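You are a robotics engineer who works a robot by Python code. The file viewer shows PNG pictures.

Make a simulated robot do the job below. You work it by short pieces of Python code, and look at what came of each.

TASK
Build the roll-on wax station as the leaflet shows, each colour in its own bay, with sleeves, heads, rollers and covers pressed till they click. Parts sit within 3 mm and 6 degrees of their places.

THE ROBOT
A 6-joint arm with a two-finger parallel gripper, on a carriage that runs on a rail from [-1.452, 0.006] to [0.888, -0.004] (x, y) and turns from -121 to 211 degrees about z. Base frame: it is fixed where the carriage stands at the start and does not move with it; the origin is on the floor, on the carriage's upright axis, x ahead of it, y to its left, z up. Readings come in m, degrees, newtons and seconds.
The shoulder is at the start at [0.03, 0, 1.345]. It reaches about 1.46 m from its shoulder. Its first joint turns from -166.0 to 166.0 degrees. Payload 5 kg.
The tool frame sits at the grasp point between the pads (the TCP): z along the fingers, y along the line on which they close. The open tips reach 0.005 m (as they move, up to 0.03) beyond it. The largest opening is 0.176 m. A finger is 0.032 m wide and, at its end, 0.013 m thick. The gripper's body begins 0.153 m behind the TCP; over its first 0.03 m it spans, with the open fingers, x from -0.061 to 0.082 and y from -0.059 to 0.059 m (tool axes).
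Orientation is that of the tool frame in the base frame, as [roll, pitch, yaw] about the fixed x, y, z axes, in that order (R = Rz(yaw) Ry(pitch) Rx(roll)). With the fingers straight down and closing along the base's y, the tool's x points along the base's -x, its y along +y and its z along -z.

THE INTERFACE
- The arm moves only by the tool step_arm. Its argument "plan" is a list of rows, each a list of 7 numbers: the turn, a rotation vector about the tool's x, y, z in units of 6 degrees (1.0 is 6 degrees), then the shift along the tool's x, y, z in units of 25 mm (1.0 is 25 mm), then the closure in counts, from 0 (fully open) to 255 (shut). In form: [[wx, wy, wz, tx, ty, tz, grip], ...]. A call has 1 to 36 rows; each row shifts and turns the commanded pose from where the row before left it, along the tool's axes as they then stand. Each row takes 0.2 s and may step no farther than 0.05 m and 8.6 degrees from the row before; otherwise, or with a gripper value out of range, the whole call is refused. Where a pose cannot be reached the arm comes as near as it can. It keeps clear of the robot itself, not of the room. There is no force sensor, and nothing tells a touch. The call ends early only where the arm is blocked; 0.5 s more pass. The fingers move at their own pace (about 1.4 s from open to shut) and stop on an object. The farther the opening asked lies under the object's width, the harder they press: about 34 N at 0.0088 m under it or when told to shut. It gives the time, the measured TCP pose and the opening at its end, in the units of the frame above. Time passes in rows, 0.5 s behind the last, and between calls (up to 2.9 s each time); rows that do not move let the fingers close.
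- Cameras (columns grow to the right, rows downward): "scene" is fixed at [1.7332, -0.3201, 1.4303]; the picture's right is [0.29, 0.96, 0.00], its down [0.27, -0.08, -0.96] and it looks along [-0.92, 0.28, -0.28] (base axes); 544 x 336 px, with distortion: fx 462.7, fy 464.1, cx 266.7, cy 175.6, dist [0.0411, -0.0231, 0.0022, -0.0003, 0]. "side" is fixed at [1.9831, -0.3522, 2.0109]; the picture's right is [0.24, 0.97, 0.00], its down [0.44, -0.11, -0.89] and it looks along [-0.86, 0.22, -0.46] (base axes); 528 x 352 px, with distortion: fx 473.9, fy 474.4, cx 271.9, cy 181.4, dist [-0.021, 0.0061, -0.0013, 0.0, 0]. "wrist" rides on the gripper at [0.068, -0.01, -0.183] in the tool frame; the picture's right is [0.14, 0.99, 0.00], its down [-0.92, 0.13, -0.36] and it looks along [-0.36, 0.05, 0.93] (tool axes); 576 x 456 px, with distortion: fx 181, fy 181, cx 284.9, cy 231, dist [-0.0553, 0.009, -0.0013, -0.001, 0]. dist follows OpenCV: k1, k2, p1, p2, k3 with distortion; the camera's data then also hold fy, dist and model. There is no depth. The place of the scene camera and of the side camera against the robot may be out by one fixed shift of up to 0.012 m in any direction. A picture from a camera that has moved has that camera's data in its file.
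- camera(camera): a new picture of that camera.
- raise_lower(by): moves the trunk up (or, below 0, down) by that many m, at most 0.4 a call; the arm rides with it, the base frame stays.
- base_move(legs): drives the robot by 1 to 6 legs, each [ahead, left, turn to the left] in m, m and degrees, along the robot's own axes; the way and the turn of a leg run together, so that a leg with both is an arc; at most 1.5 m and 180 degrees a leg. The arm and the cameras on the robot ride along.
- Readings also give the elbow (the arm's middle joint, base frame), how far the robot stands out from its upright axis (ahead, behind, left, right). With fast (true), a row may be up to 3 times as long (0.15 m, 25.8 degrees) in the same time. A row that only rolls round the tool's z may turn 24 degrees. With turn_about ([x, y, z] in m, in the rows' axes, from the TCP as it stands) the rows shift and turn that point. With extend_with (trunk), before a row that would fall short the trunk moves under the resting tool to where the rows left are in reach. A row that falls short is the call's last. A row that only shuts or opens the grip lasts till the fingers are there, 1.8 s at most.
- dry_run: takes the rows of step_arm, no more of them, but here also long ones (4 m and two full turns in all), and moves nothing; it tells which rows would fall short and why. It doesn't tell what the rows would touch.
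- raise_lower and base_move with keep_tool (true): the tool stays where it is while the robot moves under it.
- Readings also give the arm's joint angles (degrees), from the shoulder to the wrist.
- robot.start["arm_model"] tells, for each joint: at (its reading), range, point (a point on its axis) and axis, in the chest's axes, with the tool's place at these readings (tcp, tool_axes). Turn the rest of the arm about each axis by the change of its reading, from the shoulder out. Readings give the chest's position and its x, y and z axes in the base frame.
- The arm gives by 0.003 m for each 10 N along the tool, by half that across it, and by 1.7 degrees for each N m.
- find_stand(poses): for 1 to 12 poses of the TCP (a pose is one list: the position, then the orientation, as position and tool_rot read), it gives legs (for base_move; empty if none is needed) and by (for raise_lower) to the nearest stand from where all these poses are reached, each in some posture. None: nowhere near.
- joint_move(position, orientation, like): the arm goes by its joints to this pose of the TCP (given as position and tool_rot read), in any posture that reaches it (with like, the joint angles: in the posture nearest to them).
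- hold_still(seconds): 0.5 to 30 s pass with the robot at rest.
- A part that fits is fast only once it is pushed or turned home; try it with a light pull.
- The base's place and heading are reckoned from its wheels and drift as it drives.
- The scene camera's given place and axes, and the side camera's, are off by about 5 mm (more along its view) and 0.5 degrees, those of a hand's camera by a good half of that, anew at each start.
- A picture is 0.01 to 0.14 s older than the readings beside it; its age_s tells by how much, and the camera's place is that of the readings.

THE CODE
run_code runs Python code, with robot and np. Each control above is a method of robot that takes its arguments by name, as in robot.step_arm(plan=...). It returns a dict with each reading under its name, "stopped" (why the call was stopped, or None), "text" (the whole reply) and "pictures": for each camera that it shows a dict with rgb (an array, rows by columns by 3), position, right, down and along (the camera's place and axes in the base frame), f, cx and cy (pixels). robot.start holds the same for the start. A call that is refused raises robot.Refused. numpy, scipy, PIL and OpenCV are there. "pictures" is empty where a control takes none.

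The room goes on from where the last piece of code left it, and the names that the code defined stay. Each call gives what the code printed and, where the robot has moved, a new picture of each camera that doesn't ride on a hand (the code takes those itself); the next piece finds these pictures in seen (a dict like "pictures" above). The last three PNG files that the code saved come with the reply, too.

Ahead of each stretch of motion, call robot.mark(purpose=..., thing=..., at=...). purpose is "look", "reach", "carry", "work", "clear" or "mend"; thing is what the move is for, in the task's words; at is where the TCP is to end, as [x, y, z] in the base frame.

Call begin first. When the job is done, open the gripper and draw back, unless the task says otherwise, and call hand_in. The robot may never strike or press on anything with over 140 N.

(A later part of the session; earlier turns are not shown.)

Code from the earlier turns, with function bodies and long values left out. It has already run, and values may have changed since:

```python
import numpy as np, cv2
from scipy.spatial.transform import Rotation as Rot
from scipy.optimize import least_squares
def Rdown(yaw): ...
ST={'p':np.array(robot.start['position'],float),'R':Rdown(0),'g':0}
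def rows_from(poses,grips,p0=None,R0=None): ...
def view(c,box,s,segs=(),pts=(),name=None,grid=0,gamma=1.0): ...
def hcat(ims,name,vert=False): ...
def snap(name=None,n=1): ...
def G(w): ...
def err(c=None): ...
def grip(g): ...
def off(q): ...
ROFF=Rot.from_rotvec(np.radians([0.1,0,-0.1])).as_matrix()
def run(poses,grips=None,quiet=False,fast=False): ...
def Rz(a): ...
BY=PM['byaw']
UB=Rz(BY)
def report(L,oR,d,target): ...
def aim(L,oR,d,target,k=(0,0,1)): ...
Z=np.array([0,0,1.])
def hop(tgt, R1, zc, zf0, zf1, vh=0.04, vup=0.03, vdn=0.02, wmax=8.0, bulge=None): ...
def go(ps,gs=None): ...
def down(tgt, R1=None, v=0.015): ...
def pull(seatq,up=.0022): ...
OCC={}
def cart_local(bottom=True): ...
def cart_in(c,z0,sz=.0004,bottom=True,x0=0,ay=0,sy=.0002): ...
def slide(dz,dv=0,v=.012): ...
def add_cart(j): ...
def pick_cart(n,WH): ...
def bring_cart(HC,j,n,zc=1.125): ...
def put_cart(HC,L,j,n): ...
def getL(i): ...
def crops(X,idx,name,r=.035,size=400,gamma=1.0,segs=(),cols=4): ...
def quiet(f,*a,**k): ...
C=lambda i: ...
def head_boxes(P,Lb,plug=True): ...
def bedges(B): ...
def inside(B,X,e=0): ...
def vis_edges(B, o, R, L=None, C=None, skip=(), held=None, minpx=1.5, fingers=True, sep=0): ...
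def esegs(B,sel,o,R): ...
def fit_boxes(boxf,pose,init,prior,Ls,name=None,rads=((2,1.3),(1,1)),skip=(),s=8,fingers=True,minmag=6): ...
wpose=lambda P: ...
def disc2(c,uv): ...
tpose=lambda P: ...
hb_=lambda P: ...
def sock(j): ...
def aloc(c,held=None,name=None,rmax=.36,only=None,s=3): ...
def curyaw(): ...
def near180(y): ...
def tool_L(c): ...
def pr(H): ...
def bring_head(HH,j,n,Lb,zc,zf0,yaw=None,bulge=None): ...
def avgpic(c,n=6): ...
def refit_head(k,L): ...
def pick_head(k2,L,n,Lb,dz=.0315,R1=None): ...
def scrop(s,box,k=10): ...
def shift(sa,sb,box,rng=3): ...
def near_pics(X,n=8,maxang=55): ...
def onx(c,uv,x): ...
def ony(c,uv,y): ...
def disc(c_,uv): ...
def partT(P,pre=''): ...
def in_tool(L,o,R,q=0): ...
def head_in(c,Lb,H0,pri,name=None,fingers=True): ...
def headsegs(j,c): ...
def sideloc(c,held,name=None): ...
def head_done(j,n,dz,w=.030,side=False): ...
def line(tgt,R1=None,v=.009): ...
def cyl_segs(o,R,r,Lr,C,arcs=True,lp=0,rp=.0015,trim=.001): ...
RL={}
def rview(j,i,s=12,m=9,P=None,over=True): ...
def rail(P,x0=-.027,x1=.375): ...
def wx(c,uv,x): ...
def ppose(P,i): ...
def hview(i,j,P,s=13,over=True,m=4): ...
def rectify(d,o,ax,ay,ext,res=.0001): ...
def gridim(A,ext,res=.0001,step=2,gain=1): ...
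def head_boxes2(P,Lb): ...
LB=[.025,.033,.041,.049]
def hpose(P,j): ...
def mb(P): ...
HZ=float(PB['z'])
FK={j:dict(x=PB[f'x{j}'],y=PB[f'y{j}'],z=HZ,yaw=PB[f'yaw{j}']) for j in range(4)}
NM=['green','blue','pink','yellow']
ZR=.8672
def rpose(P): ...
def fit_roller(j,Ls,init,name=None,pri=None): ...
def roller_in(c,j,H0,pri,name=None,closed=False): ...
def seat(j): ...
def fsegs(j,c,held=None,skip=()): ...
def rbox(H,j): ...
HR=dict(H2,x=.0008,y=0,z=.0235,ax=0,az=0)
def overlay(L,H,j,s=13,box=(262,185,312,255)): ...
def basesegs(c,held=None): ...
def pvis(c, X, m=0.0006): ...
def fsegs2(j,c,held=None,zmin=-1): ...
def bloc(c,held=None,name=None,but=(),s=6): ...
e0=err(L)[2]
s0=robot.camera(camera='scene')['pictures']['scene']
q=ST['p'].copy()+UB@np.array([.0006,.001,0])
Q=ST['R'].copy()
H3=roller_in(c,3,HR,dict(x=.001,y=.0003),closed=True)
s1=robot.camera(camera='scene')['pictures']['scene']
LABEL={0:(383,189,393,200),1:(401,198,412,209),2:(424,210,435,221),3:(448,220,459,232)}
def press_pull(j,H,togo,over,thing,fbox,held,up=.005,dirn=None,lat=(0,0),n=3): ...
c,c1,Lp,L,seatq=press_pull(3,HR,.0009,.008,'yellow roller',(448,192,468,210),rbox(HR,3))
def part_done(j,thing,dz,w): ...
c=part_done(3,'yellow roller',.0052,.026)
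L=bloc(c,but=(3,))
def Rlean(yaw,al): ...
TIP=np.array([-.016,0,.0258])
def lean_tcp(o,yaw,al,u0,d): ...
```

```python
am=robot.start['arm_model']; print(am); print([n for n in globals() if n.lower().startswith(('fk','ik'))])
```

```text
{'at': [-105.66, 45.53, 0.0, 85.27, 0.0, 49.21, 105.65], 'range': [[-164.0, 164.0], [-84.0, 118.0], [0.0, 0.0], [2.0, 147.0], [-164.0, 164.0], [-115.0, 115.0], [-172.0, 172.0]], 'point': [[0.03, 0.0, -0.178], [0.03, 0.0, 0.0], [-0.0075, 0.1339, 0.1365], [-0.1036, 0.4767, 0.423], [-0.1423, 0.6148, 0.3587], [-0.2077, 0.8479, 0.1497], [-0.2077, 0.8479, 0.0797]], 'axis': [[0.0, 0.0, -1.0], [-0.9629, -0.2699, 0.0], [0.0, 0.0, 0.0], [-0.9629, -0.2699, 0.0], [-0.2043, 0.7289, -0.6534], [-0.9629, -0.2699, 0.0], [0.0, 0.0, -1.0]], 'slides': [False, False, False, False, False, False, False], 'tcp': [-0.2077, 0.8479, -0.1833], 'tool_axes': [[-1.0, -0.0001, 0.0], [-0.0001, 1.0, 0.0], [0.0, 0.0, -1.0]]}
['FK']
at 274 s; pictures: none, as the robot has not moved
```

```python
JI=[0,1,3,4,5,6]
def kin(q):
    R=np.eye(3); t=np.zeros(3); pts=[]
    for a,i in zip(q,JI):
        p=np.array(am['point'][i]); pts.append(R@p+t); ax=np.array(am['axis'][i]); Ri=Rot.from_rotvec(ax/np.linalg.norm(ax)*np.radians(a-am['at'][i])).as_matrix()
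        t=t+R@(p-Ri@p); R=R@Ri
    r=ST['r']; A=np.array(r['chest axes']).T; cp=np.array(r['chest position'])
    return cp+A@(R@am['tcp']+t),A@R@np.array(am['tool_axes']).T,[cp+A@p for p in pts]
def ikin(p,R,q0):
    f=lambda q:np.r_[(kin(q)[0]-p)*100,Rot.from_matrix(kin(q)[1]@R.T).as_rotvec()*20,(q-q0)*1e-4]
    s=least_squares(f,q0); return s.x,np.linalg.norm(s.fun[:6])
qn=np.array(ST['r']['joint angles'])[JI]; print(qn,kin(qn)[0],ST['r']['position'])
def Rlean(yaw,al,side=1):  # side 1: hand leans to -x, camera on +x side; side -1: leans to +x, camera on -x side
    return Rz(yaw+(0 if side>0 else 180))@Rot.from_euler('y',-al,degrees=True).as_matrix()@Rdown(180)
for side in(1,-1):
  for j,al in((2,35),(1,40),(0,45)):
    out=[]
    for X,yaw in((np.array([RL[j]['x'],RL[j]['y'],ZR+.027]),0),(np.array([RL[j]['x'],RL[j]['y'],1.0]),0),(seat(j)+Z*.06,BY),(seat(j)+Z*.027,BY)):
        q,e=ikin(X,Rlean(yaw,al,side),np.array([10,45,110,0 if X[0]<.4 else 40*side,20*side,-60 if side>0 else 100.])); out.append(f'{np.round(q).astype(int)} {e:.2f}')
    print(side,j,*out,sep=' | ')
```

```text
[  51.6   35.9  144.     3.6    0.1 -106.8] [0.8275 0.4793 1.042 ] [0.8278, 0.4787, 1.0411]
1 | 2 | [-17  65  92 -19  57 -13] 0.00 | [-17  57  94 -18  62 -15] 0.00 | [ 17  39 142 -70  35   1] 0.00 | [ 17  43 142 -75  34   8] 0.00
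1 | 1 | [-21  72  72 -16  74 -15] 0.00 | [-21  65  75 -16  78 -16] 0.00 | [  6  42 135 -55  42  -4] 0.00 | [  6  45 135 -58  40   1] 0.00
1 | 0 | [-24  84  42 -15  97 -18] 0.00 | [-24  76  47 -15  99 -18] 0.00 | [ -3  45 127 -44  50  -8] 0.00 | [ -3  48 127 -45  48  -5] 0.00
-1 | 2 | [  2  60 133 -37 -44 167] 0.00 | [  2  48 136 -44 -38 175] 0.00 | [  63   39  140 -115  -35  181] 0.00 | [  63   43  140 -110  -34  175] 0.00
-1 | 1 | [ -3  61 125 -37 -45 174] 0.00 | [ -3  50 128 -43 -39 181] 0.00 | [  56   41  143 -102  -39  174] 0.00 | [ 56  45 143 -98 -38 168] 0.00
-1 | 0 | [ -8  63 117 -37 -45 180] 0.00 | [ -8  53 120 -42 -40 186] 0.00 | [ 48  44 145 -91 -44 168] 0.00 | [ 48  48 144 -87 -44 163] 0.00
at 274 s; pictures: none, as the robot has not moved
```

```python
for j,al in((2,35),(1,40),(0,45)):
    R_=Rlean(BY,al); p_=lean_tcp(seat(j),BY,al,0,.003); R2=Rlean(0,al); p2=lean_tcp(np.array([RL[j]['x'],RL[j]['y'],ZR]),0,al,0,.003)
    up=lambda p,z=1.078:np.array([p[0],p[1],z])
    ps=[(up(ST['p']),ST['R']),(np.array([.55,.49,1.078]),ST['R']),(up(p2,1.0),R2),(p2,R2),(up(p2,1.0),R2),(up(p_),R_),(p_-Z*.007,R_)]
    print(j,robot.dry_run(plan=rows_from(ps,[ST['g']]*len(ps)))['text'])
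```

```text
2 every row is in reach
1 every row is in reach
0 every row is in reach
at 274 s; pictures: scene, side
```

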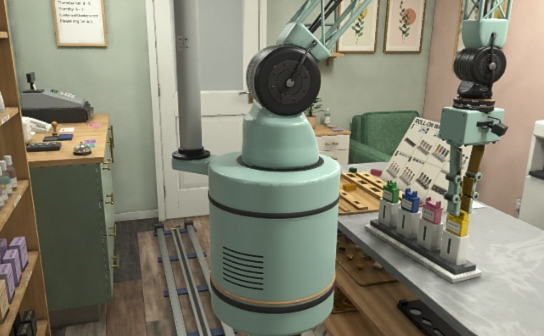

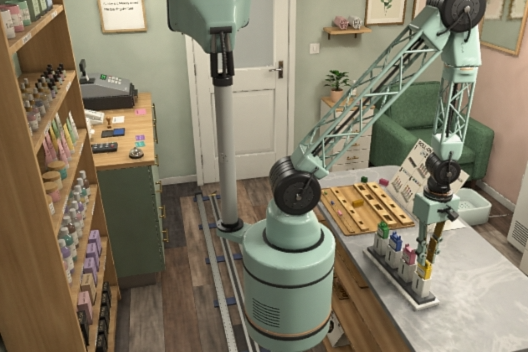

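```python
def ease(ps,pw):
    R0=ST['R']; rv=Rot.from_matrix(R0.T@ps[-1][1]).as_rotvec(); a=np.linalg.norm(rv)
    return [(p,R0@Rot.from_rotvec(rv*(np.linalg.norm(Rot.from_matrix(R0.T@R_).as_rotvec())/a)**pw).as_matrix()) for p,R_ in ps]
def rhover(j,al,u0,d,pw=1,bulge=(0,.05),up=.030):
    k=RL[j]; o=np.array([k['x'],k['y'],ZR]); t=lean_tcp(o,-.15,al,u0,d); hov=t+Z*up; hov=hov-off(hov)
    ps=ease(hop(hov,ROFF@Rlean(-.15,al),1.08,1.07,.96,bulge=bulge,wmax=10),pw)
    robot.mark(purpose='reach',thing=NM[j]+' roller',at=list(map(float,t)))
    r=go(ps,G(.024)); print(len(ps),r['joint angles']); c=snap('hover '+NM[j]+' roller')
    L=aloc(c,name='a.png',rmax=.42); print('rot err',np.degrees(Rot.from_matrix(L['R']@Rlean(-.15,al).T).as_rotvec())); return L,fit_roller(j,[L],k,'d.png')
L,k2=rhover(2,35,-.0011,.003,pw=1.8)
```

```text
t 280.0 cmd [0.2221 0.4083 0.9257] err mm [-1.  -0.6  0. ] rot err [-0.1  -0.1   0.25] g 220.0 w 0.0237 stop None
27 [-17.5, 62.5, 0.0, 92.3, -18.4, 58.4, -13.5]
pic 117 hover pink roller p [0.2227 0.408  0.9247] -cmd mm [ 0.5 -0.3 -1. ] rot [ 0.03 -0.15  0.43] w 0.0237
n 425 med px 0.09 x=-0.0011(0.0002) y=0.0000(0.0002) z=0.0005(0.0003) a=-0.0072(0.0557) b=0.0173(0.0468) c=-0.0640(0.0389)
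  located: true-cmd mm [-0.52 -0.26 -0.49]
rot err [ 0.1217 -0.1296  0.2709]
n 50 med px 0.15 x=0.2242(0.0003) y=0.4085(0.0002) yaw=-0.2902(0.2878) r=0.0052(0.0002) Lr=0.0320(0.0004)
at 280 s; pictures: scene, side, a.png, d.png
```

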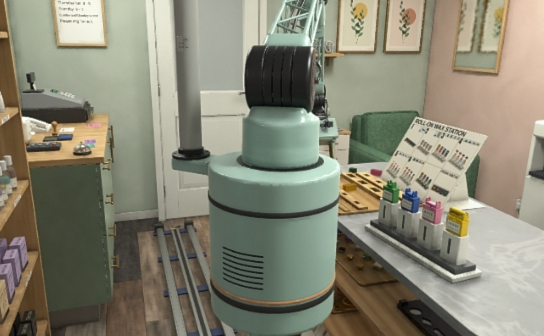

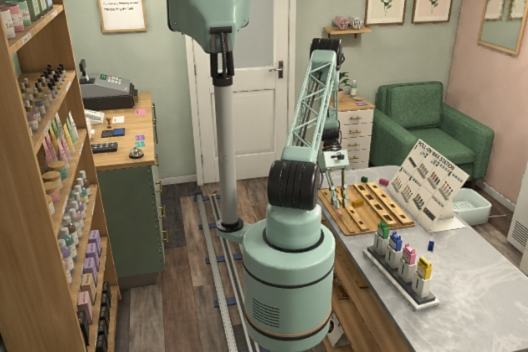

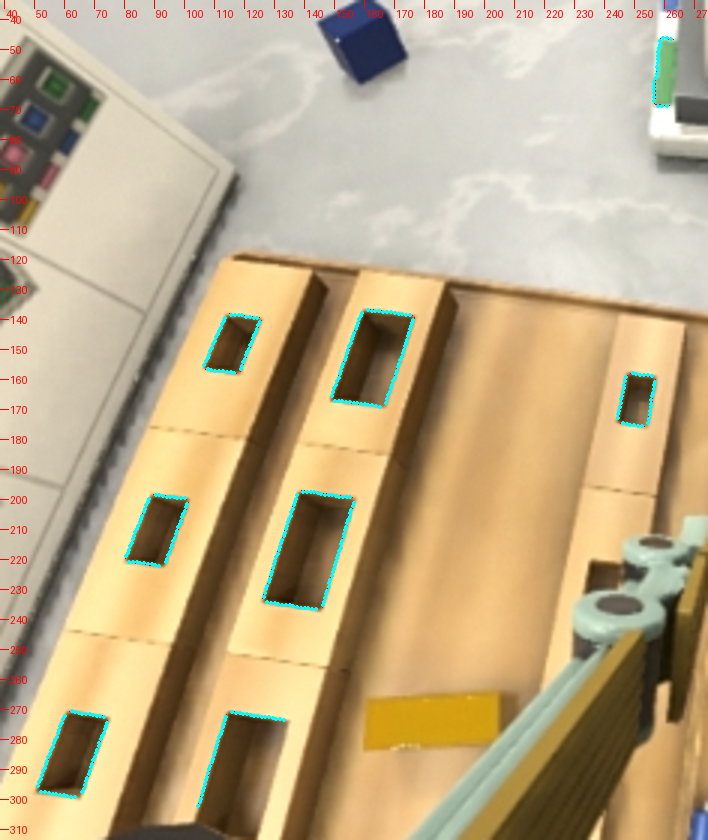

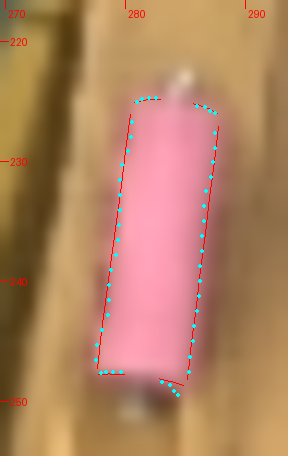

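```python
def corner(L,o,yaw):
    return Rz(yaw).T@(L['p']+L['R']@TIP-o)*1e3
def rsink(j,L,k2,al,u0,d):
    global e0
    o,R=rpose(dict(k2,x=(k2['x']+RL[j]['x'])/2,y=.4084-.0026*(k2['x']-.175),yaw=-.15)); e0=err(L)[2]
    dR=Rlean(-.15,al)@L['R'].T
    go(down(lean_tcp(o,-.15,al,u0,d)-err(L),dR@L['Rc'],v=.009))
    c0=snap('around '+NM[j]+' roller'); L=aloc(c0,rmax=.42); H0=in_tool(L,o,R); pr(H0); print('resist',(err(L)[2]-e0)*1e3,'corner',corner(L,o,-.15))
    k3=fit_roller(j,[L],dict(k2,x=o[0],y=o[1]),'a.png'); print('seen - known mm',(rpose(k3)[0]-o)*1e3); return c0,L,o,R
c0,L,o,R=rsink(2,L,k2,35,-.0011,.003)
view(c0,(255,195,315,265),12,name='b.png');
```

```text
t 281.5 cmd [0.2221 0.4085 0.895 ] err mm [ 0.5 -0.9 -0.2] rot err [ 0.02 -0.13  0.62] g 220.0 w 0.0237 stop None
pic 118 around pink roller p [0.2233 0.4084 0.8946] -cmd mm [ 1.3 -0.2 -0.4] rot [ 0.18 -0.32  0.81] w 0.0237
n 504 med px 0.09 x=-0.0011(0.0002) y=-0.0002(0.0001) z=-0.0001(0.0002) a=-0.0496(0.0463) b=0.1347(0.0376) c=-0.1904(0.0341)
  located: true-cmd mm [ 0.16 -0.39 -0.53]
  in tool {'x': -13.93, 'y': -0.07, 'z': 23.54, 'ax': -0.18, 'ay': -35.05, 'az': 0.21}
resist -0.04246922951622878 corner [-0.398  -0.0663 -3.0409]
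n 54 med px 0.15 x=0.2239(0.0003) y=0.4090(0.0001) yaw=-0.2163(0.2891) r=0.0053(0.0001) Lr=0.0320(0.0004)
seen - known mm [-0.3923  0.7045  0.    ]
at 281 s; pictures: scene, side, a.png, b.png
```

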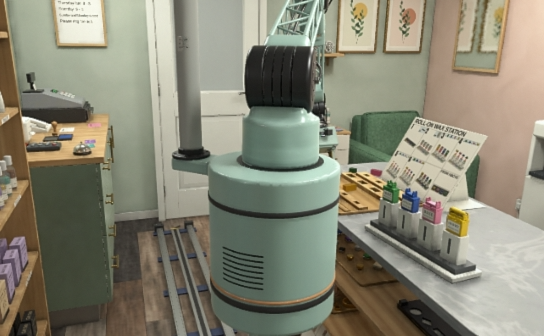

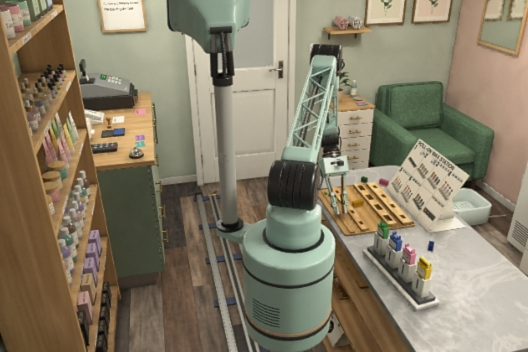

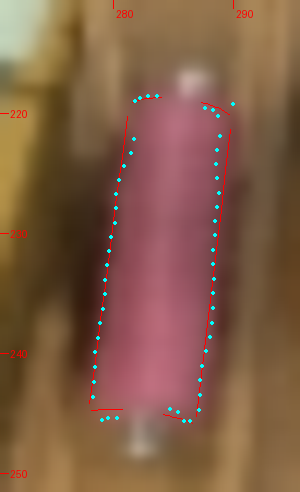

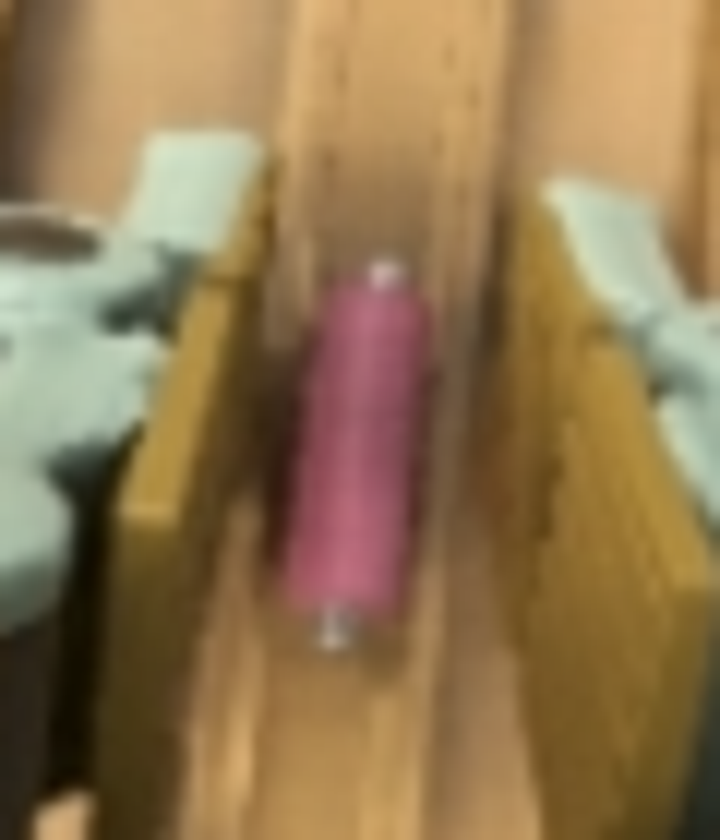

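```python
def rclose(j,c0,L,o,R,z=.0):
    H0=in_tool(L,o,R); Ha=roller_in(c0,j,H0,dict(x=.001,y=.001),closed=True); 
    grip(255); c=snap('held '+NM[j]+' roller'); L1=aloc(c,rmax=.42); print('w',c['w'],'corner',corner(L1,o,-.15))
    Hb=roller_in(c,j,dict(H0,y=0),dict(x=.001,y=.0005),'a.png',closed=True); pr(H0); pr(Ha); pr(Hb)
    hcat([view(c0,(262,200,308,260),13),view(c,(262,200,308,260),13)],'b.png'); return c,H0,Ha,Hb
c,H0,Ha,Hb=rclose(2,c0,L,o-np.array([.0001,0,0]),R)
```

```text
n 13 med px 0.15 x=-0.0142(0.0003) y=0.0000(0.0006)
t 282.2 cmd [0.2221 0.4085 0.895 ] err mm [ 0.6 -0.2  0.6] rot err [ 0.02 -0.13  0.62] g 255 w 0.0118 stop None
pic 119 held pink roller p [0.2237 0.4087 0.8956] -cmd mm [1.6 0.1 0.6] rot [ 0.13 -0.22  0.64] w 0.0118
n 510 med px 0.1 x=-0.0017(0.0002) y=0.0003(0.0001) z=-0.0002(0.0002) a=-0.0505(0.0461) b=0.0090(0.0377) c=-0.0624(0.0331)
  located: true-cmd mm [-0.11  0.42  0.43]
w 0.0118 corner [-0.5561  0.7163 -2.0837]
n 11 med px 0.04 x=-0.0139(0.0002) y=0.0000(0.0004)
  in tool {'x': -14.01, 'y': -0.07, 'z': 23.48, 'ax': -0.18, 'ay': -35.05, 'az': 0.21}
  in tool {'x': -14.25, 'y': 0.02, 'z': 23.48, 'ax': -0.18, 'ay': -35.05, 'az': 0.21}
  in tool {'x': -13.9, 'y': 0.02, 'z': 23.48, 'ax': -0.18, 'ay': -35.05, 'az': 0.21}
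at 282 s; pictures: scene, side, a.png, b.png
```

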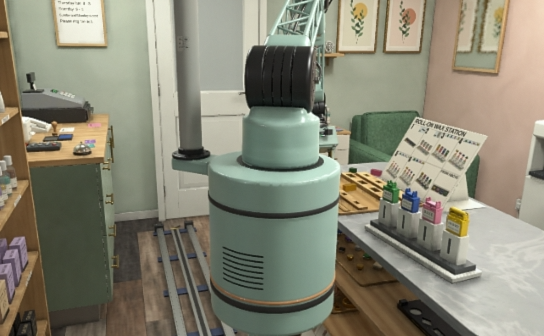

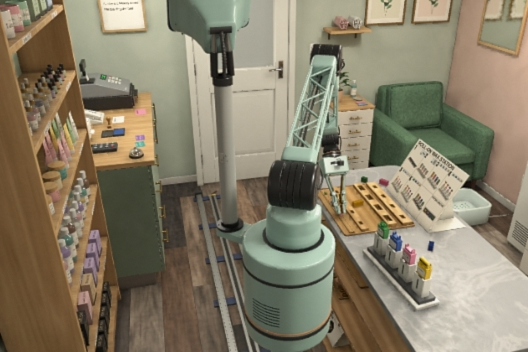

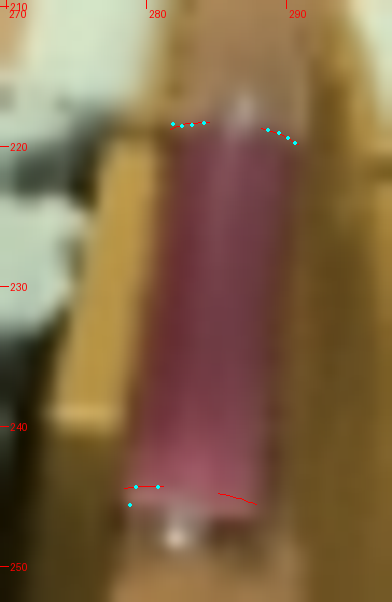

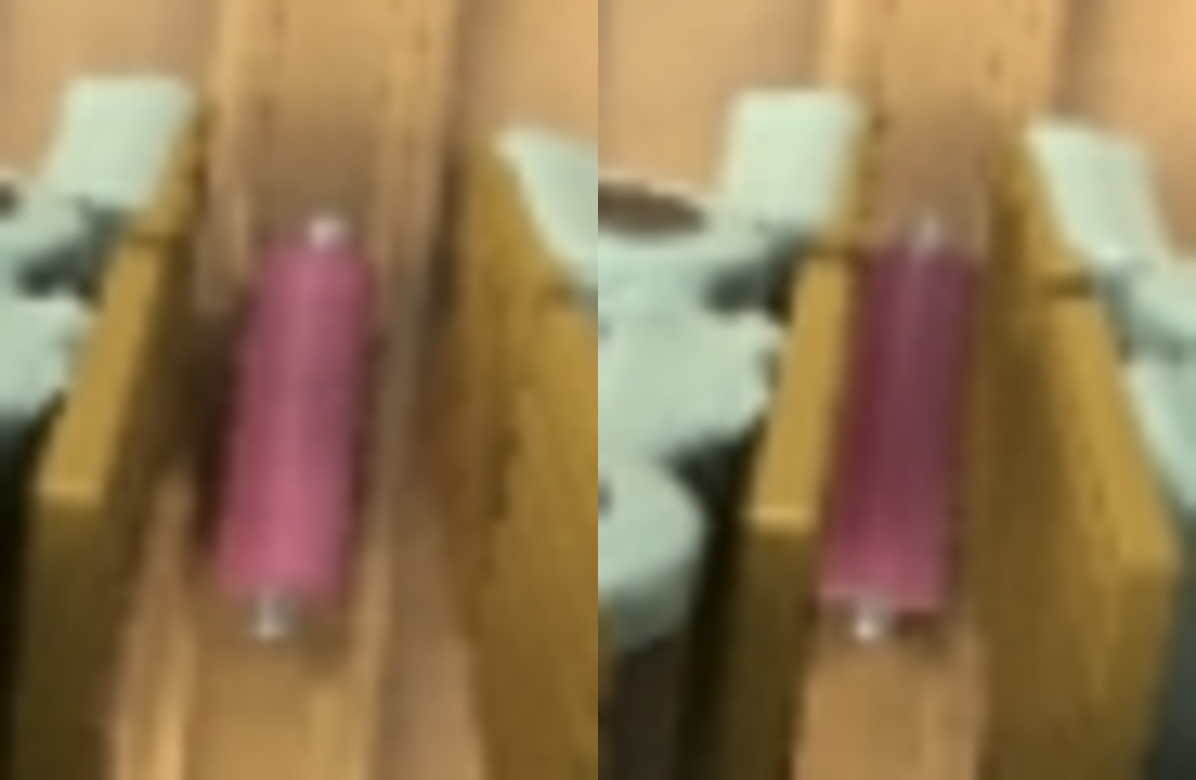

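```python
def level(H):
    H=dict(H,y=0.); o_,R_=partT(H); a=R_[:,0].copy(); a[1]=0; a/=np.linalg.norm(a)   # axis lies in the pads' plane
    H.update(ax=0.,az=0.,ay=float(np.degrees(np.arctan2(a[2],-a[0])))); return H
L1=aloc(c,rmax=.42); HR=level(in_tool(L1,o-np.array([.0001,0,0]),R)); pr(HR); pr(roller_in(c,2,HR,dict(x=.001,y=.0003),closed=True))
def rcarry(j,H,bulge=(0,.03)):
    R1=Rlean(FK[j]['yaw'],-H['ay']); pre=seat(j)+Z*.015-R1@partT(H)[0]; pre=pre-off(pre)
    ps=hop(pre,ROFF@R1,1.082,.925,1.075,bulge=bulge,wmax=10)
    robot.mark(purpose='carry',thing=NM[j]+' roller',at=list(map(float,pre-Z*.015)))
    r=go(ps); print(len(ps),r['joint angles']); c=snap('pre '+NM[j]+' roller')
    L=bloc(c,rbox(H,j),'a.png'); report(L,partT(H),0,seat(j)); overlay(L,H,j,box=(260,195,310,265)); pr(roller_in(c,j,H,dict(x=.001,y=.0003),'b.png',closed=True)); return c,L
WP,L=rcarry(2,HR)
```

```text
n 510 med px 0.1 x=-0.0017(0.0002) y=0.0003(0.0001) z=-0.0002(0.0002) a=-0.0505(0.0461) b=0.0090(0.0377) c=-0.0624(0.0331)
  located: true-cmd mm [-0.11  0.42  0.43]
  in tool {'x': -14.35, 'y': 0.0, 'z': 24.41, 'ax': 0.0, 'ay': -35.08, 'az': 0.0}
n 11 med px 0.05 x=-0.0142(0.0002) y=0.0000(0.0003)
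  in tool {'x': -14.19, 'y': 0.01, 'z': 24.41, 'ax': 0.0, 'ay': -35.08, 'az': 0.0}
t 287.3 cmd [0.7376 0.465  1.0603] err mm [-2.3  3.5 -0.6] rot err [-0.25 -0.14  0.37] g 255 w 0.0118 stop None
23 [17.0, 41.2, 0.0, 141.2, -71.6, 34.3, 3.7]
pic 120 pre pink roller p [0.7375 0.4703 1.0597] -cmd mm [-0.1  5.3 -0.6] rot [-0.06 -0.15  0.39] w 0.0118
n 37 med px 0.12 x=-0.0003(0.0009) y=-0.0013(0.0004) z=-0.0000(0.0010) a=-0.0603(0.1127) b=0.0165(0.1172) c=-0.0068(0.0861)
  located: true-cmd mm [-0.36  4.02 -0.66]
n 313 med px 0.21 x=-0.0006(0.0002) y=0.0001(0.0001) z=0.0004(0.0003) a=-0.0469(0.0761) b=0.0215(0.1101) c=-0.0608(0.0419)
  located: true-cmd mm [-1.    4.08 -0.31]
  part - target (u,v,z) mm [ 0.36  1.52 14.27] tilt/yaw deg [-0.07 -0.1   0.17]
n 12 med px 0.08 x=-0.0144(0.0003) y=0.0000(0.0003)
  in tool {'x': -14.42, 'y': 0.0, 'z': 24.41, 'ax': 0.0, 'ay': -35.08, 'az': 0.0}
at 287 s; pictures: scene, side, a.png, c.png, b.png
```

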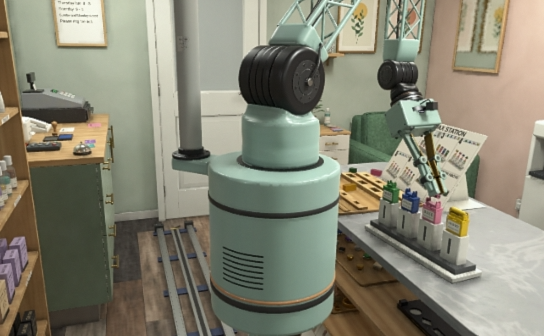

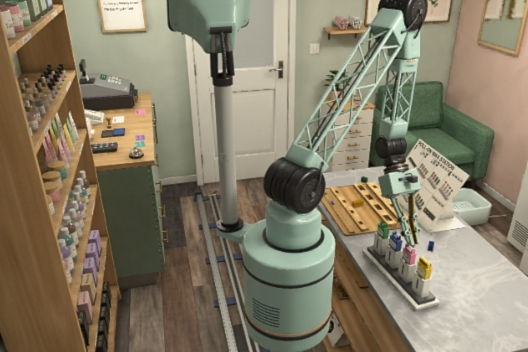

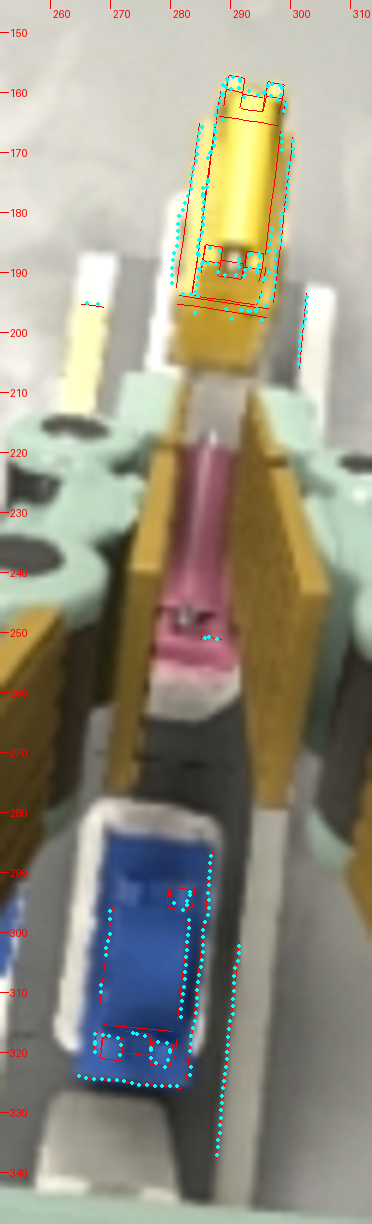

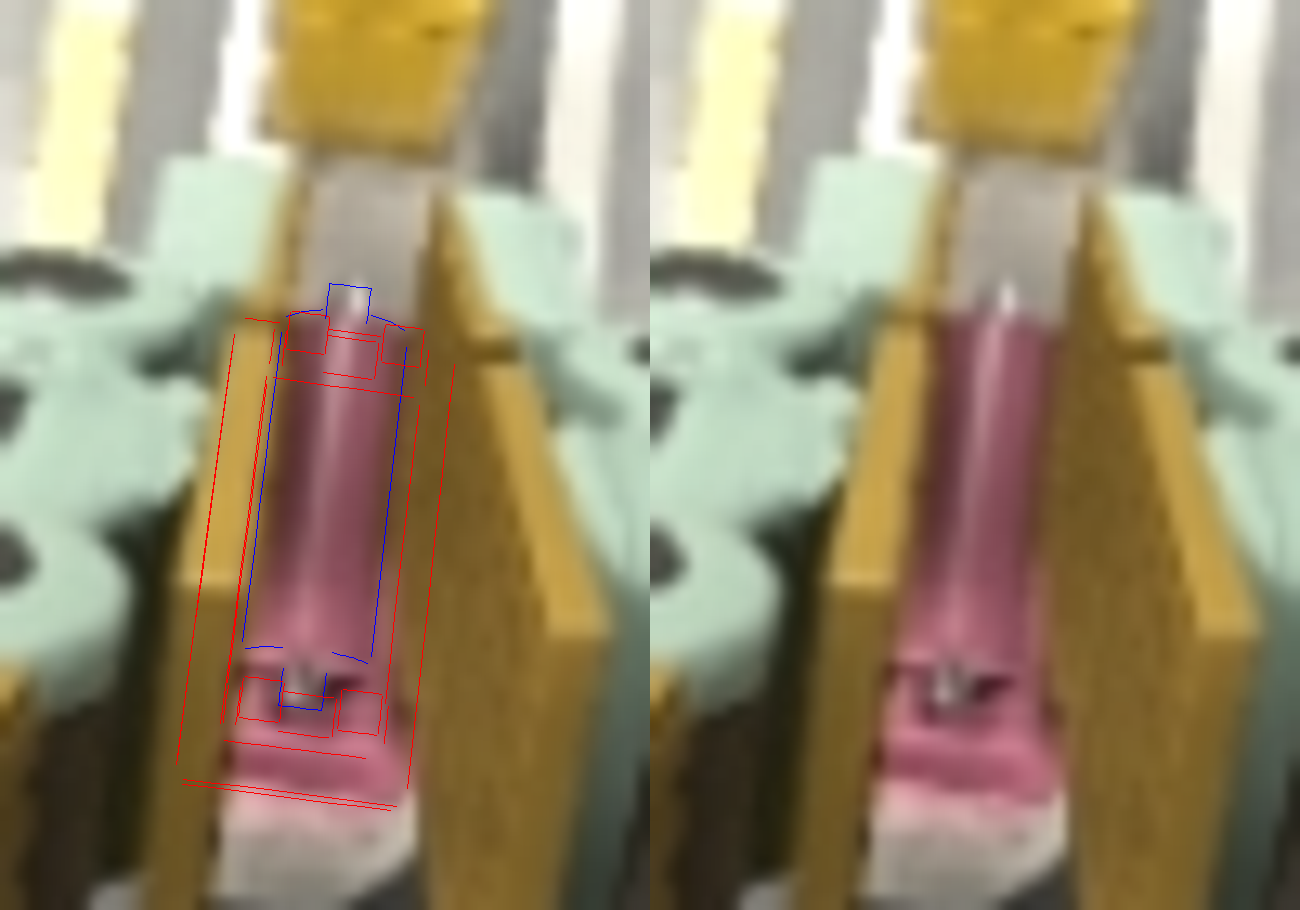

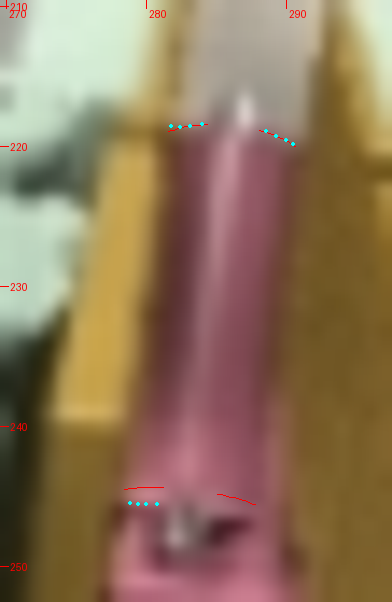

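```python
def rstep(j,H,L,z,rows=2,but=()):
    q,Q=aim(L,partT(H),0,seat(j)+Z*z); p0=ST['p'].copy(); ps=[]
    for i in range(1,rows+1):
        p=q.copy(); p[2]=p0[2]+(q[2]-p0[2])*(i/rows if rows<3 else max(.1,(i-1)/(rows-1))); ps.append((p,Q))
    run(ps); c=snap(NM[j]+' roller step'); L=bloc(c,rbox(H,j),but=but); report(L,partT(H),0,seat(j)); print('resist',(err(L)[2]-e0)*1e3)
    overlay(L,H,j,box=(260,195,310,265)); pr(roller_in(c,j,H,dict(x=.001,y=.0003),closed=True)); return c,L
e0=err(L)[2]; OCC['rl3']=(seat(3)+Z*.004,UB,.038,.008,.008)
c,L=rstep(2,HR,L,.011)
```

```text
part - target (u,v,z) mm [0.36 1.52 3.27] tilt/yaw deg [-0.07 -0.1   0.17]
t 287.9 cmd [0.7374 0.4634 1.0571] err mm [-1.6  4.8  0.8] rot err [-0.26 -0.04  0.55] g 255 w 0.0118 stop None
pic 121 pink roller step p [0.7371 0.4691 1.0562] -cmd mm [-0.3  5.6 -0.8] rot [-0.15 -0.09  0.58] w 0.0118
n 41 med px 0.09 x=-0.0005(0.0008) y=-0.0010(0.0004) z=-0.0002(0.0010) a=-0.0488(0.1128) b=0.0385(0.1148) c=0.0432(0.0801)
  located: true-cmd mm [-0.84  4.64 -0.99]
n 303 med px 0.18 x=-0.0005(0.0002) y=-0.0000(0.0001) z=0.0008(0.0004) a=-0.0069(0.0738) b=0.0356(0.1107) c=-0.0548(0.0410)
  located: true-cmd mm [-1.34  4.59 -0.19]
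  part - target (u,v,z) mm [-0.33  0.53 11.11] tilt/yaw deg [-0.11 -0.    0.24]
resist 0.11250824472930354
n 15 med px 0.09 x=-0.0144(0.0002) y=0.0000(0.0003)
  in tool {'x': -14.44, 'y': 0.03, 'z': 24.41, 'ax': 0.0, 'ay': -35.08, 'az': 0.0}
at 288 s; pictures: scene, side, c.png
```

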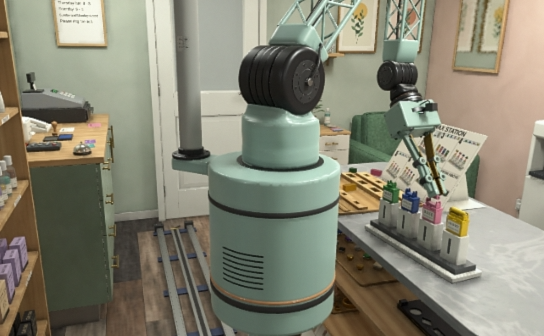

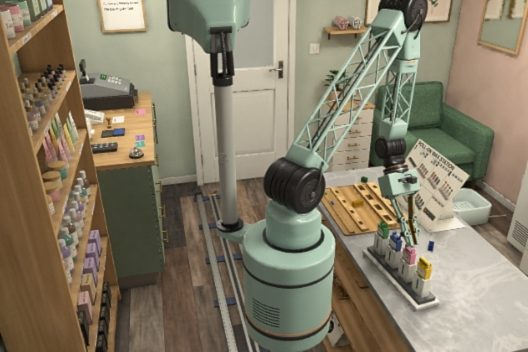

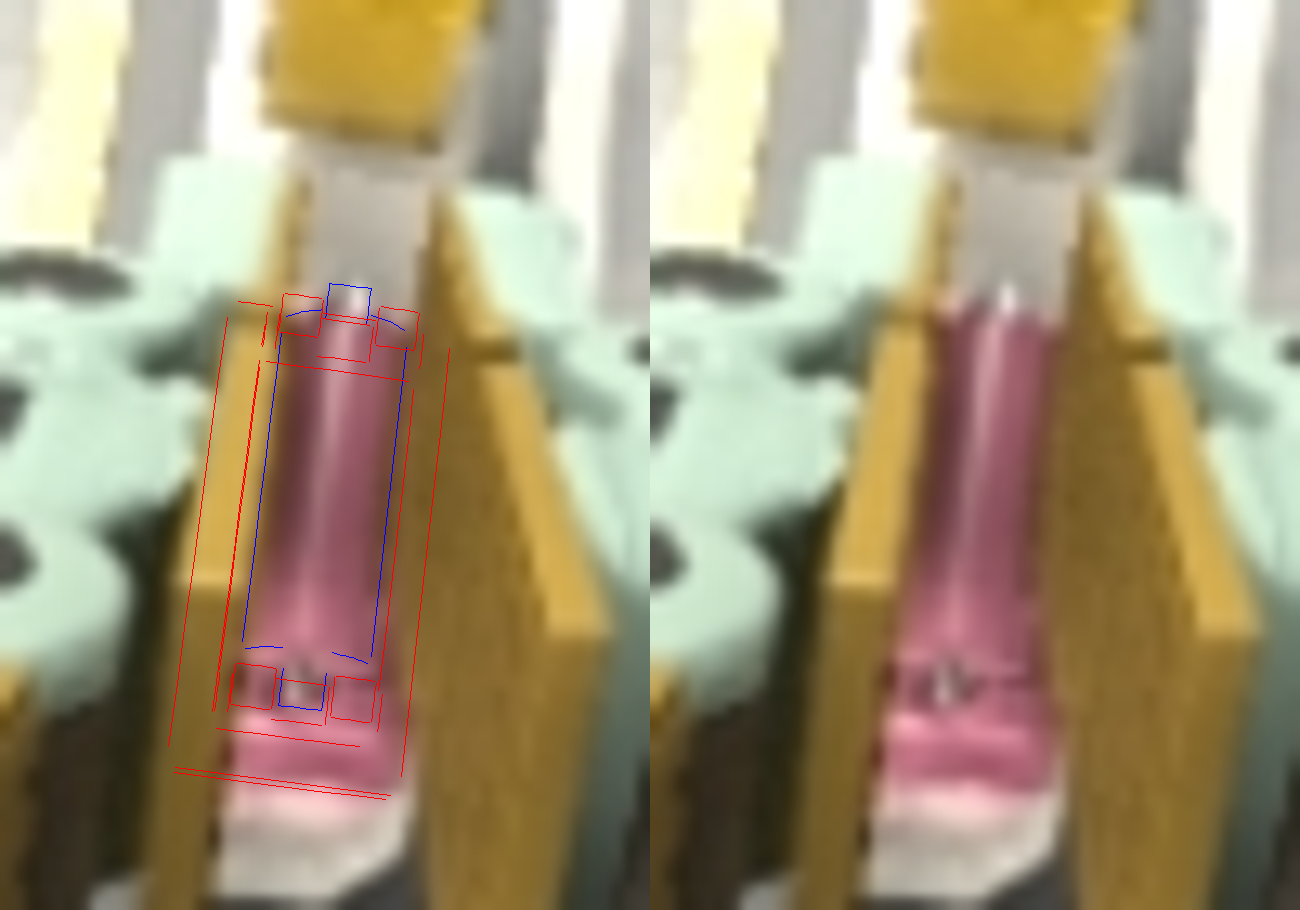

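```python
c,L=rstep(2,HR,L,.0065,rows=3)
```

```text
part - target (u,v,z) mm [-0.33  0.53  4.61] tilt/yaw deg [-0.11 -0.    0.24]
t 289.0 cmd [0.7378 0.463  1.0524] err mm [-0.3  4.3  0.5] rot err [-0.17 -0.13  0.25] g 255 w 0.0118 stop None
pic 122 pink roller step p [0.7369 0.4671 1.0528] -cmd mm [-0.9  4.1  0.3] rot [-0.1  -0.03  0.31] w 0.0118
n 44 med px 0.12 x=-0.0003(0.0008) y=-0.0003(0.0004) z=-0.0001(0.0010) a=-0.0150(0.1129) b=0.0140(0.1135) c=-0.0219(0.0802)
  located: true-cmd mm [-1.2   3.82  0.23]
n 315 med px 0.18 x=0.0005(0.0002) y=0.0003(0.0001) z=0.0007(0.0003) a=-0.0439(0.0730) b=0.0058(0.1113) c=-0.0456(0.0393)
  located: true-cmd mm [-0.72  4.07  0.88]
  part - target (u,v,z) mm [ 0.56 -0.57  7.58] tilt/yaw deg [-0.06 -0.   -0.32]
resist 1.1886666160032533
n 13 med px 0.64 x=-0.0148(0.0003) y=-0.0000(0.0003)
  in tool {'x': -14.78, 'y': -0.03, 'z': 24.41, 'ax': 0.0, 'ay': -35.08, 'az': 0.0}
at 289 s; pictures: scene, side, c.png
```

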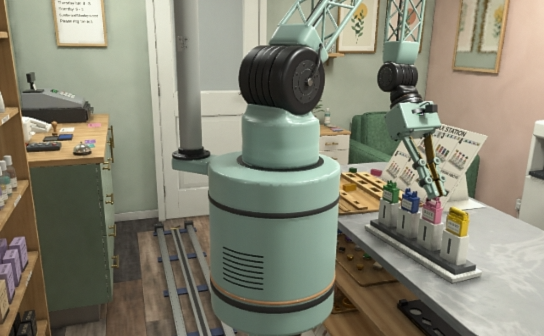

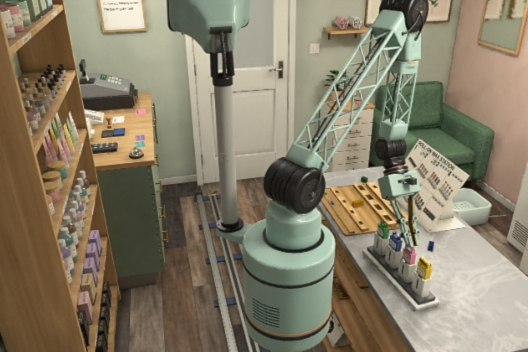

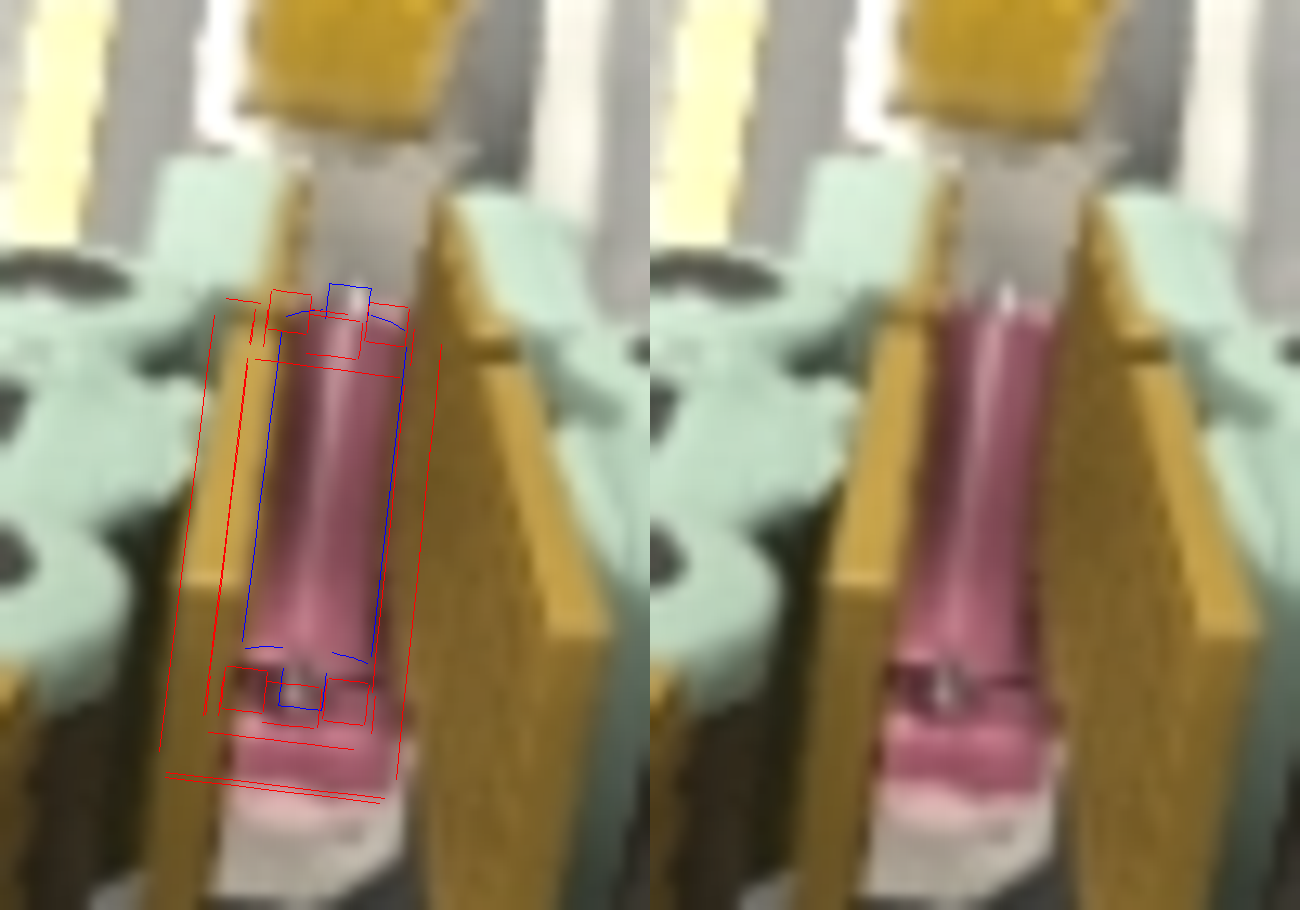

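```python
def nudge(j,H,du,dv,dz,rows=3):
    q=ST['p'].copy()+UB@np.array([du,dv,0]); Q=ST['R'].copy()
    run([(q-Z*dz*i/(rows-1),Q) for i in range(rows)])
    c=snap(NM[j]+' roller step'); L=bloc(c,rbox(H,j)); report(L,partT(H),0,seat(j)); print('resist',(err(L)[2]-e0)*1e3)
    overlay(L,H,j,box=(260,195,310,265)); pr(roller_in(c,j,H,dict(x=.001,y=.0003),closed=True)); return c,L
s0=robot.camera(camera='scene')['pictures']['scene']
c,L=nudge(2,HR,-.0006,.0004,.004)
s1=robot.camera(camera='scene')['pictures']['scene']; hcat([scrop(s0,(412,175,456,220),16),scrop(s1,(412,175,456,220),16)],'b.png');
```

```text
t 289.8 cmd [0.7372 0.4633 1.0484] err mm [-0.4  4.5  2. ] rot err [-0.25 -0.14  0.19] g 255 w 0.0118 stop None
pic 123 pink roller step p [0.737  0.4688 1.0507] -cmd mm [-0.2  5.5  2.2] rot [-0.1  -0.02  0.26] w 0.0118
n 37 med px 0.13 x=-0.0004(0.0008) y=-0.0009(0.0004) z=-0.0001(0.0009) a=-0.0414(0.1131) b=0.0289(0.1135) c=0.0273(0.0822)
  located: true-cmd mm [-0.64  4.59  2.1 ]
n 314 med px 0.21 x=0.0003(0.0002) y=0.0000(0.0001) z=-0.0002(0.0003) a=-0.0215(0.0763) b=0.0481(0.1081) c=-0.0541(0.0402)
  located: true-cmd mm [-0.37  4.61  1.92]
  part - target (u,v,z) mm [0.33 0.32 4.61] tilt/yaw deg [-0.06  0.06 -0.33]
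resist 2.2218986600182067
n 12 med px 0.11 x=-0.0144(0.0002) y=-0.0000(0.0003)
  in tool {'x': -14.35, 'y': -0.03, 'z': 24.41, 'ax': 0.0, 'ay': -35.08, 'az': 0.0}
at 290 s; pictures: scene, side, c.png, b.png
```

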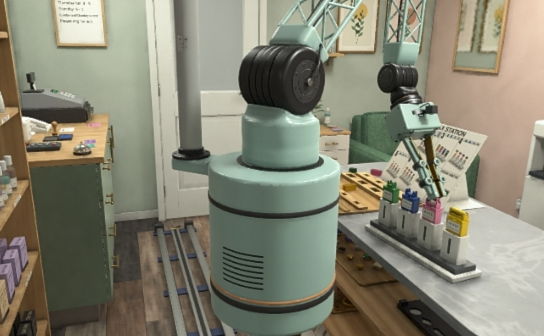

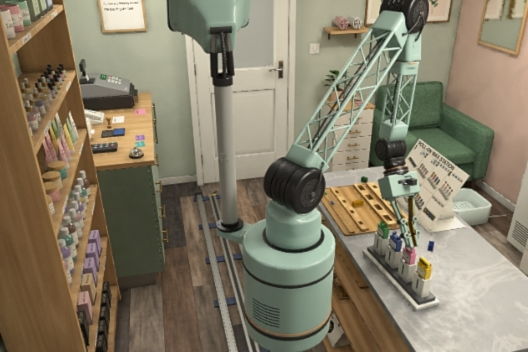

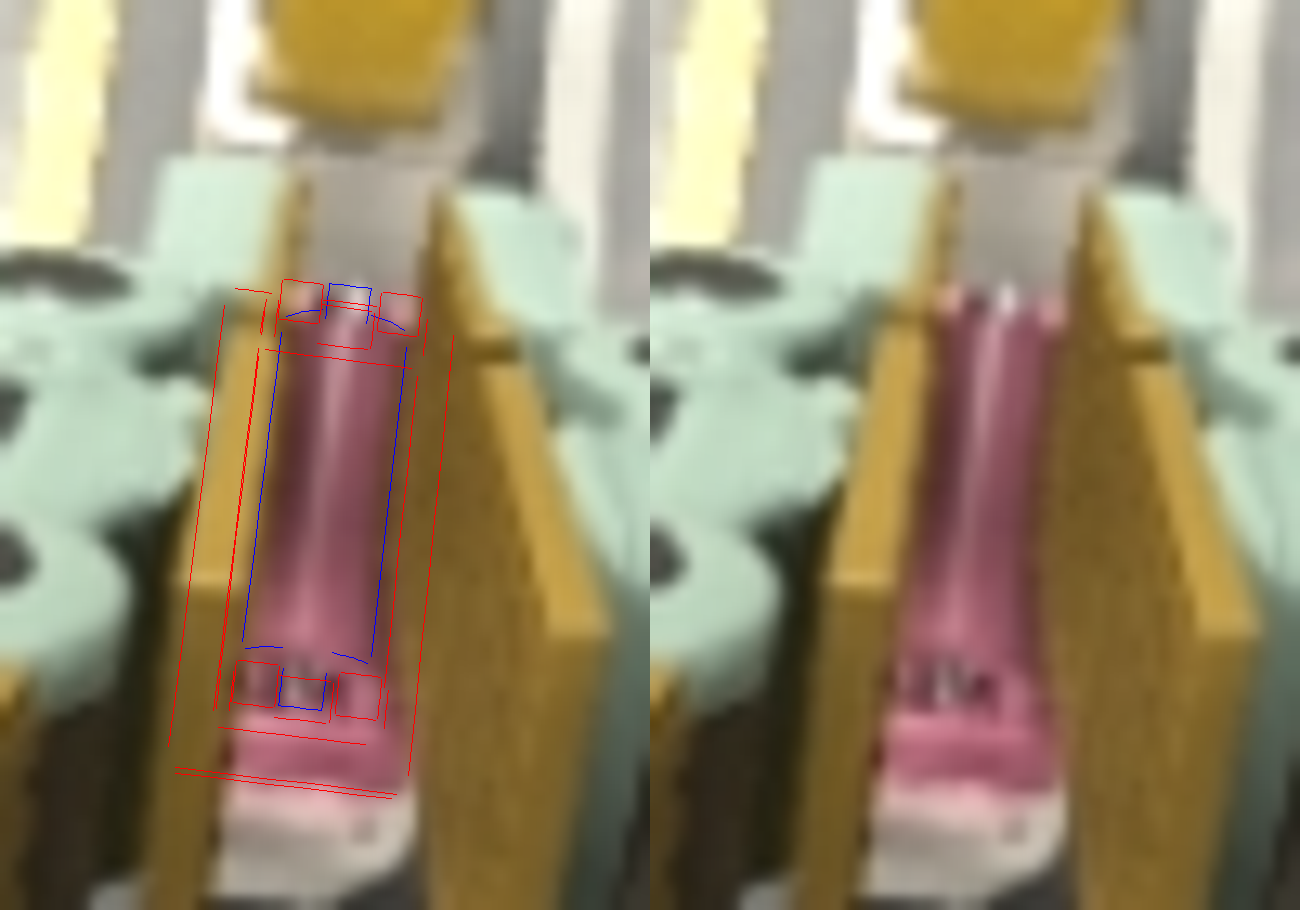

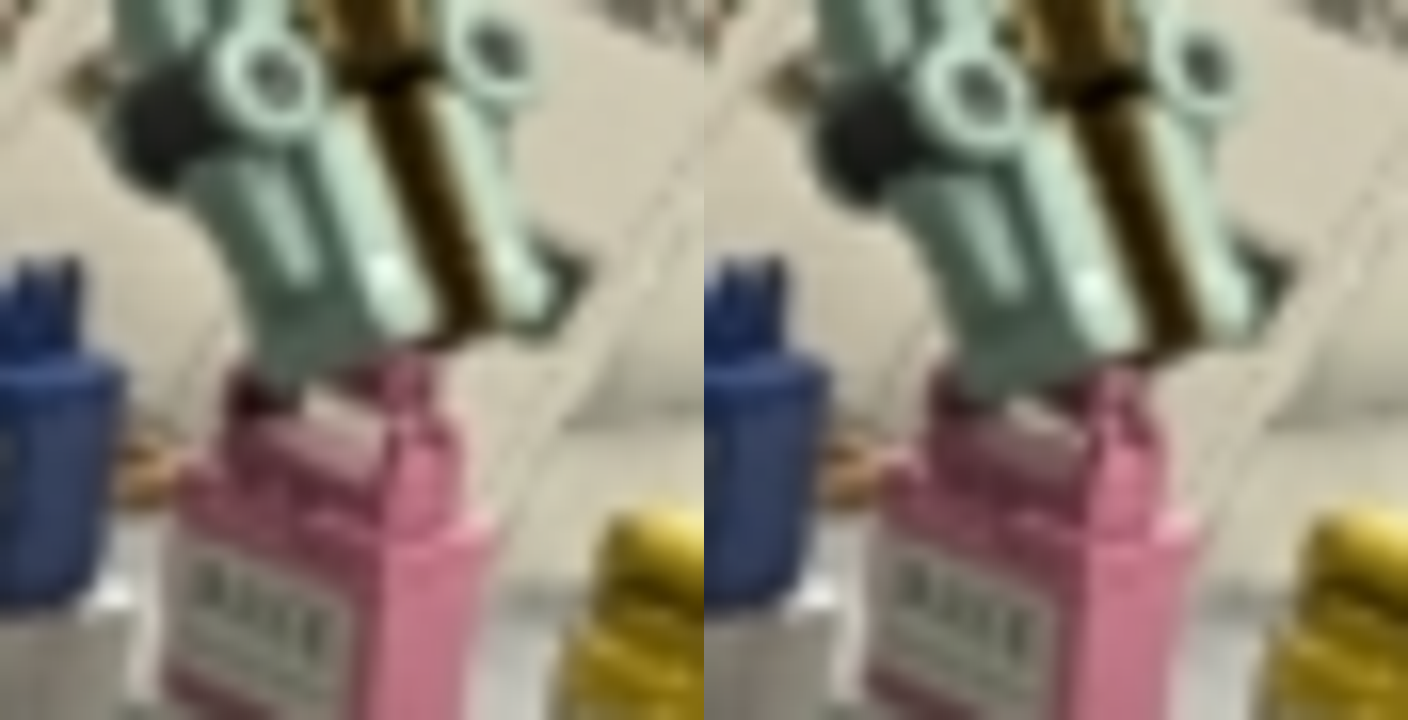

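```python
c,c1,Lp,L,seatq=press_pull(2,HR,.0026,.0063,'pink roller',(420,177,440,196),rbox(HR,2),dirn=-Z+UB[:,0]*.2,lat=(-.0002,-.0002))
for c_ in(c,c1): pr(roller_in(c_,2,HR,dict(x=.001,y=.0003),closed=True))
```

```text
t 290.6 cmd [0.7383 0.4632 1.0395] err mm [-1.7  3.8  5.2] rot err [-0.09 -0.12  0.3 ] g 255 w 0.0118 stop None
pic 124 pink roller pressed p [0.7369 0.4676 1.0433] -cmd mm [-1.4  4.4  3.8] rot [-0.01 -0.29  0.41] w 0.0118
n 39 med px 0.15 x=-0.0004(0.0008) y=-0.0006(0.0004) z=-0.0001(0.0009) a=-0.0288(0.1136) b=0.0217(0.1137) c=-0.0135(0.0809)
  located: true-cmd mm [-1.8   3.76  3.61]
n 319 med px 0.25 x=0.0001(0.0002) y=0.0003(0.0001) z=0.0012(0.0004) a=-0.0564(0.0751) b=0.0247(0.1117) c=-0.0841(0.0395)
  located: true-cmd mm [-1.73  4.1   4.85]
  part - target (u,v,z) mm [ 0.13 -0.21 -1.34] tilt/yaw deg [-0.02 -0.24 -0.25]
resist 5.160421171288787
t 291.7 cmd [0.737  0.4631 1.0508] err mm [-1.   4.2 -1.1] rot err [-0.18 -0.03  0.25] g 255 w 0.0118 stop None
pic 125 pink roller pulled p [0.7371 0.4673 1.0505] -cmd mm [ 0.1  4.3 -0.4] rot [-0.02 -0.24  0.29] w 0.0118
n 43 med px 0.12 x=-0.0005(0.0009) y=-0.0004(0.0004) z=-0.0002(0.0010) a=-0.0212(0.1133) b=0.0300(0.1173) c=0.0148(0.0797)
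  located: true-cmd mm [-0.4   3.85 -0.58]
n 335 med px 0.21 x=-0.0006(0.0002) y=0.0001(0.0001) z=0.0005(0.0003) a=-0.0317(0.0740) b=0.0239(0.1114) c=-0.0543(0.0393)
  located: true-cmd mm [-1.01  3.94 -0.07]
  part - target (u,v,z) mm [-0.45 -0.44  5.03] tilt/yaw deg [ 0.01 -0.19 -0.32]
resist 0.2345231529081726
label [ 0.0196 -1.9944  0.9952] finger [-0.0304 -2.2214  0.9961]
n 14 med px 0.77 x=-0.0145(0.0004) y=0.0000(0.0003)
  in tool {'x': -14.55, 'y': 0.01, 'z': 24.41, 'ax': 0.0, 'ay': -35.08, 'az': 0.0}
n 14 med px 0.54 x=-0.0138(0.0004) y=-0.0000(0.0003)
  in tool {'x': -13.82, 'y': -0.0, 'z': 24.41, 'ax': 0.0, 'ay': -35.08, 'az': 0.0}
at 292 s; pictures: scene, side, a.png, b.png
```

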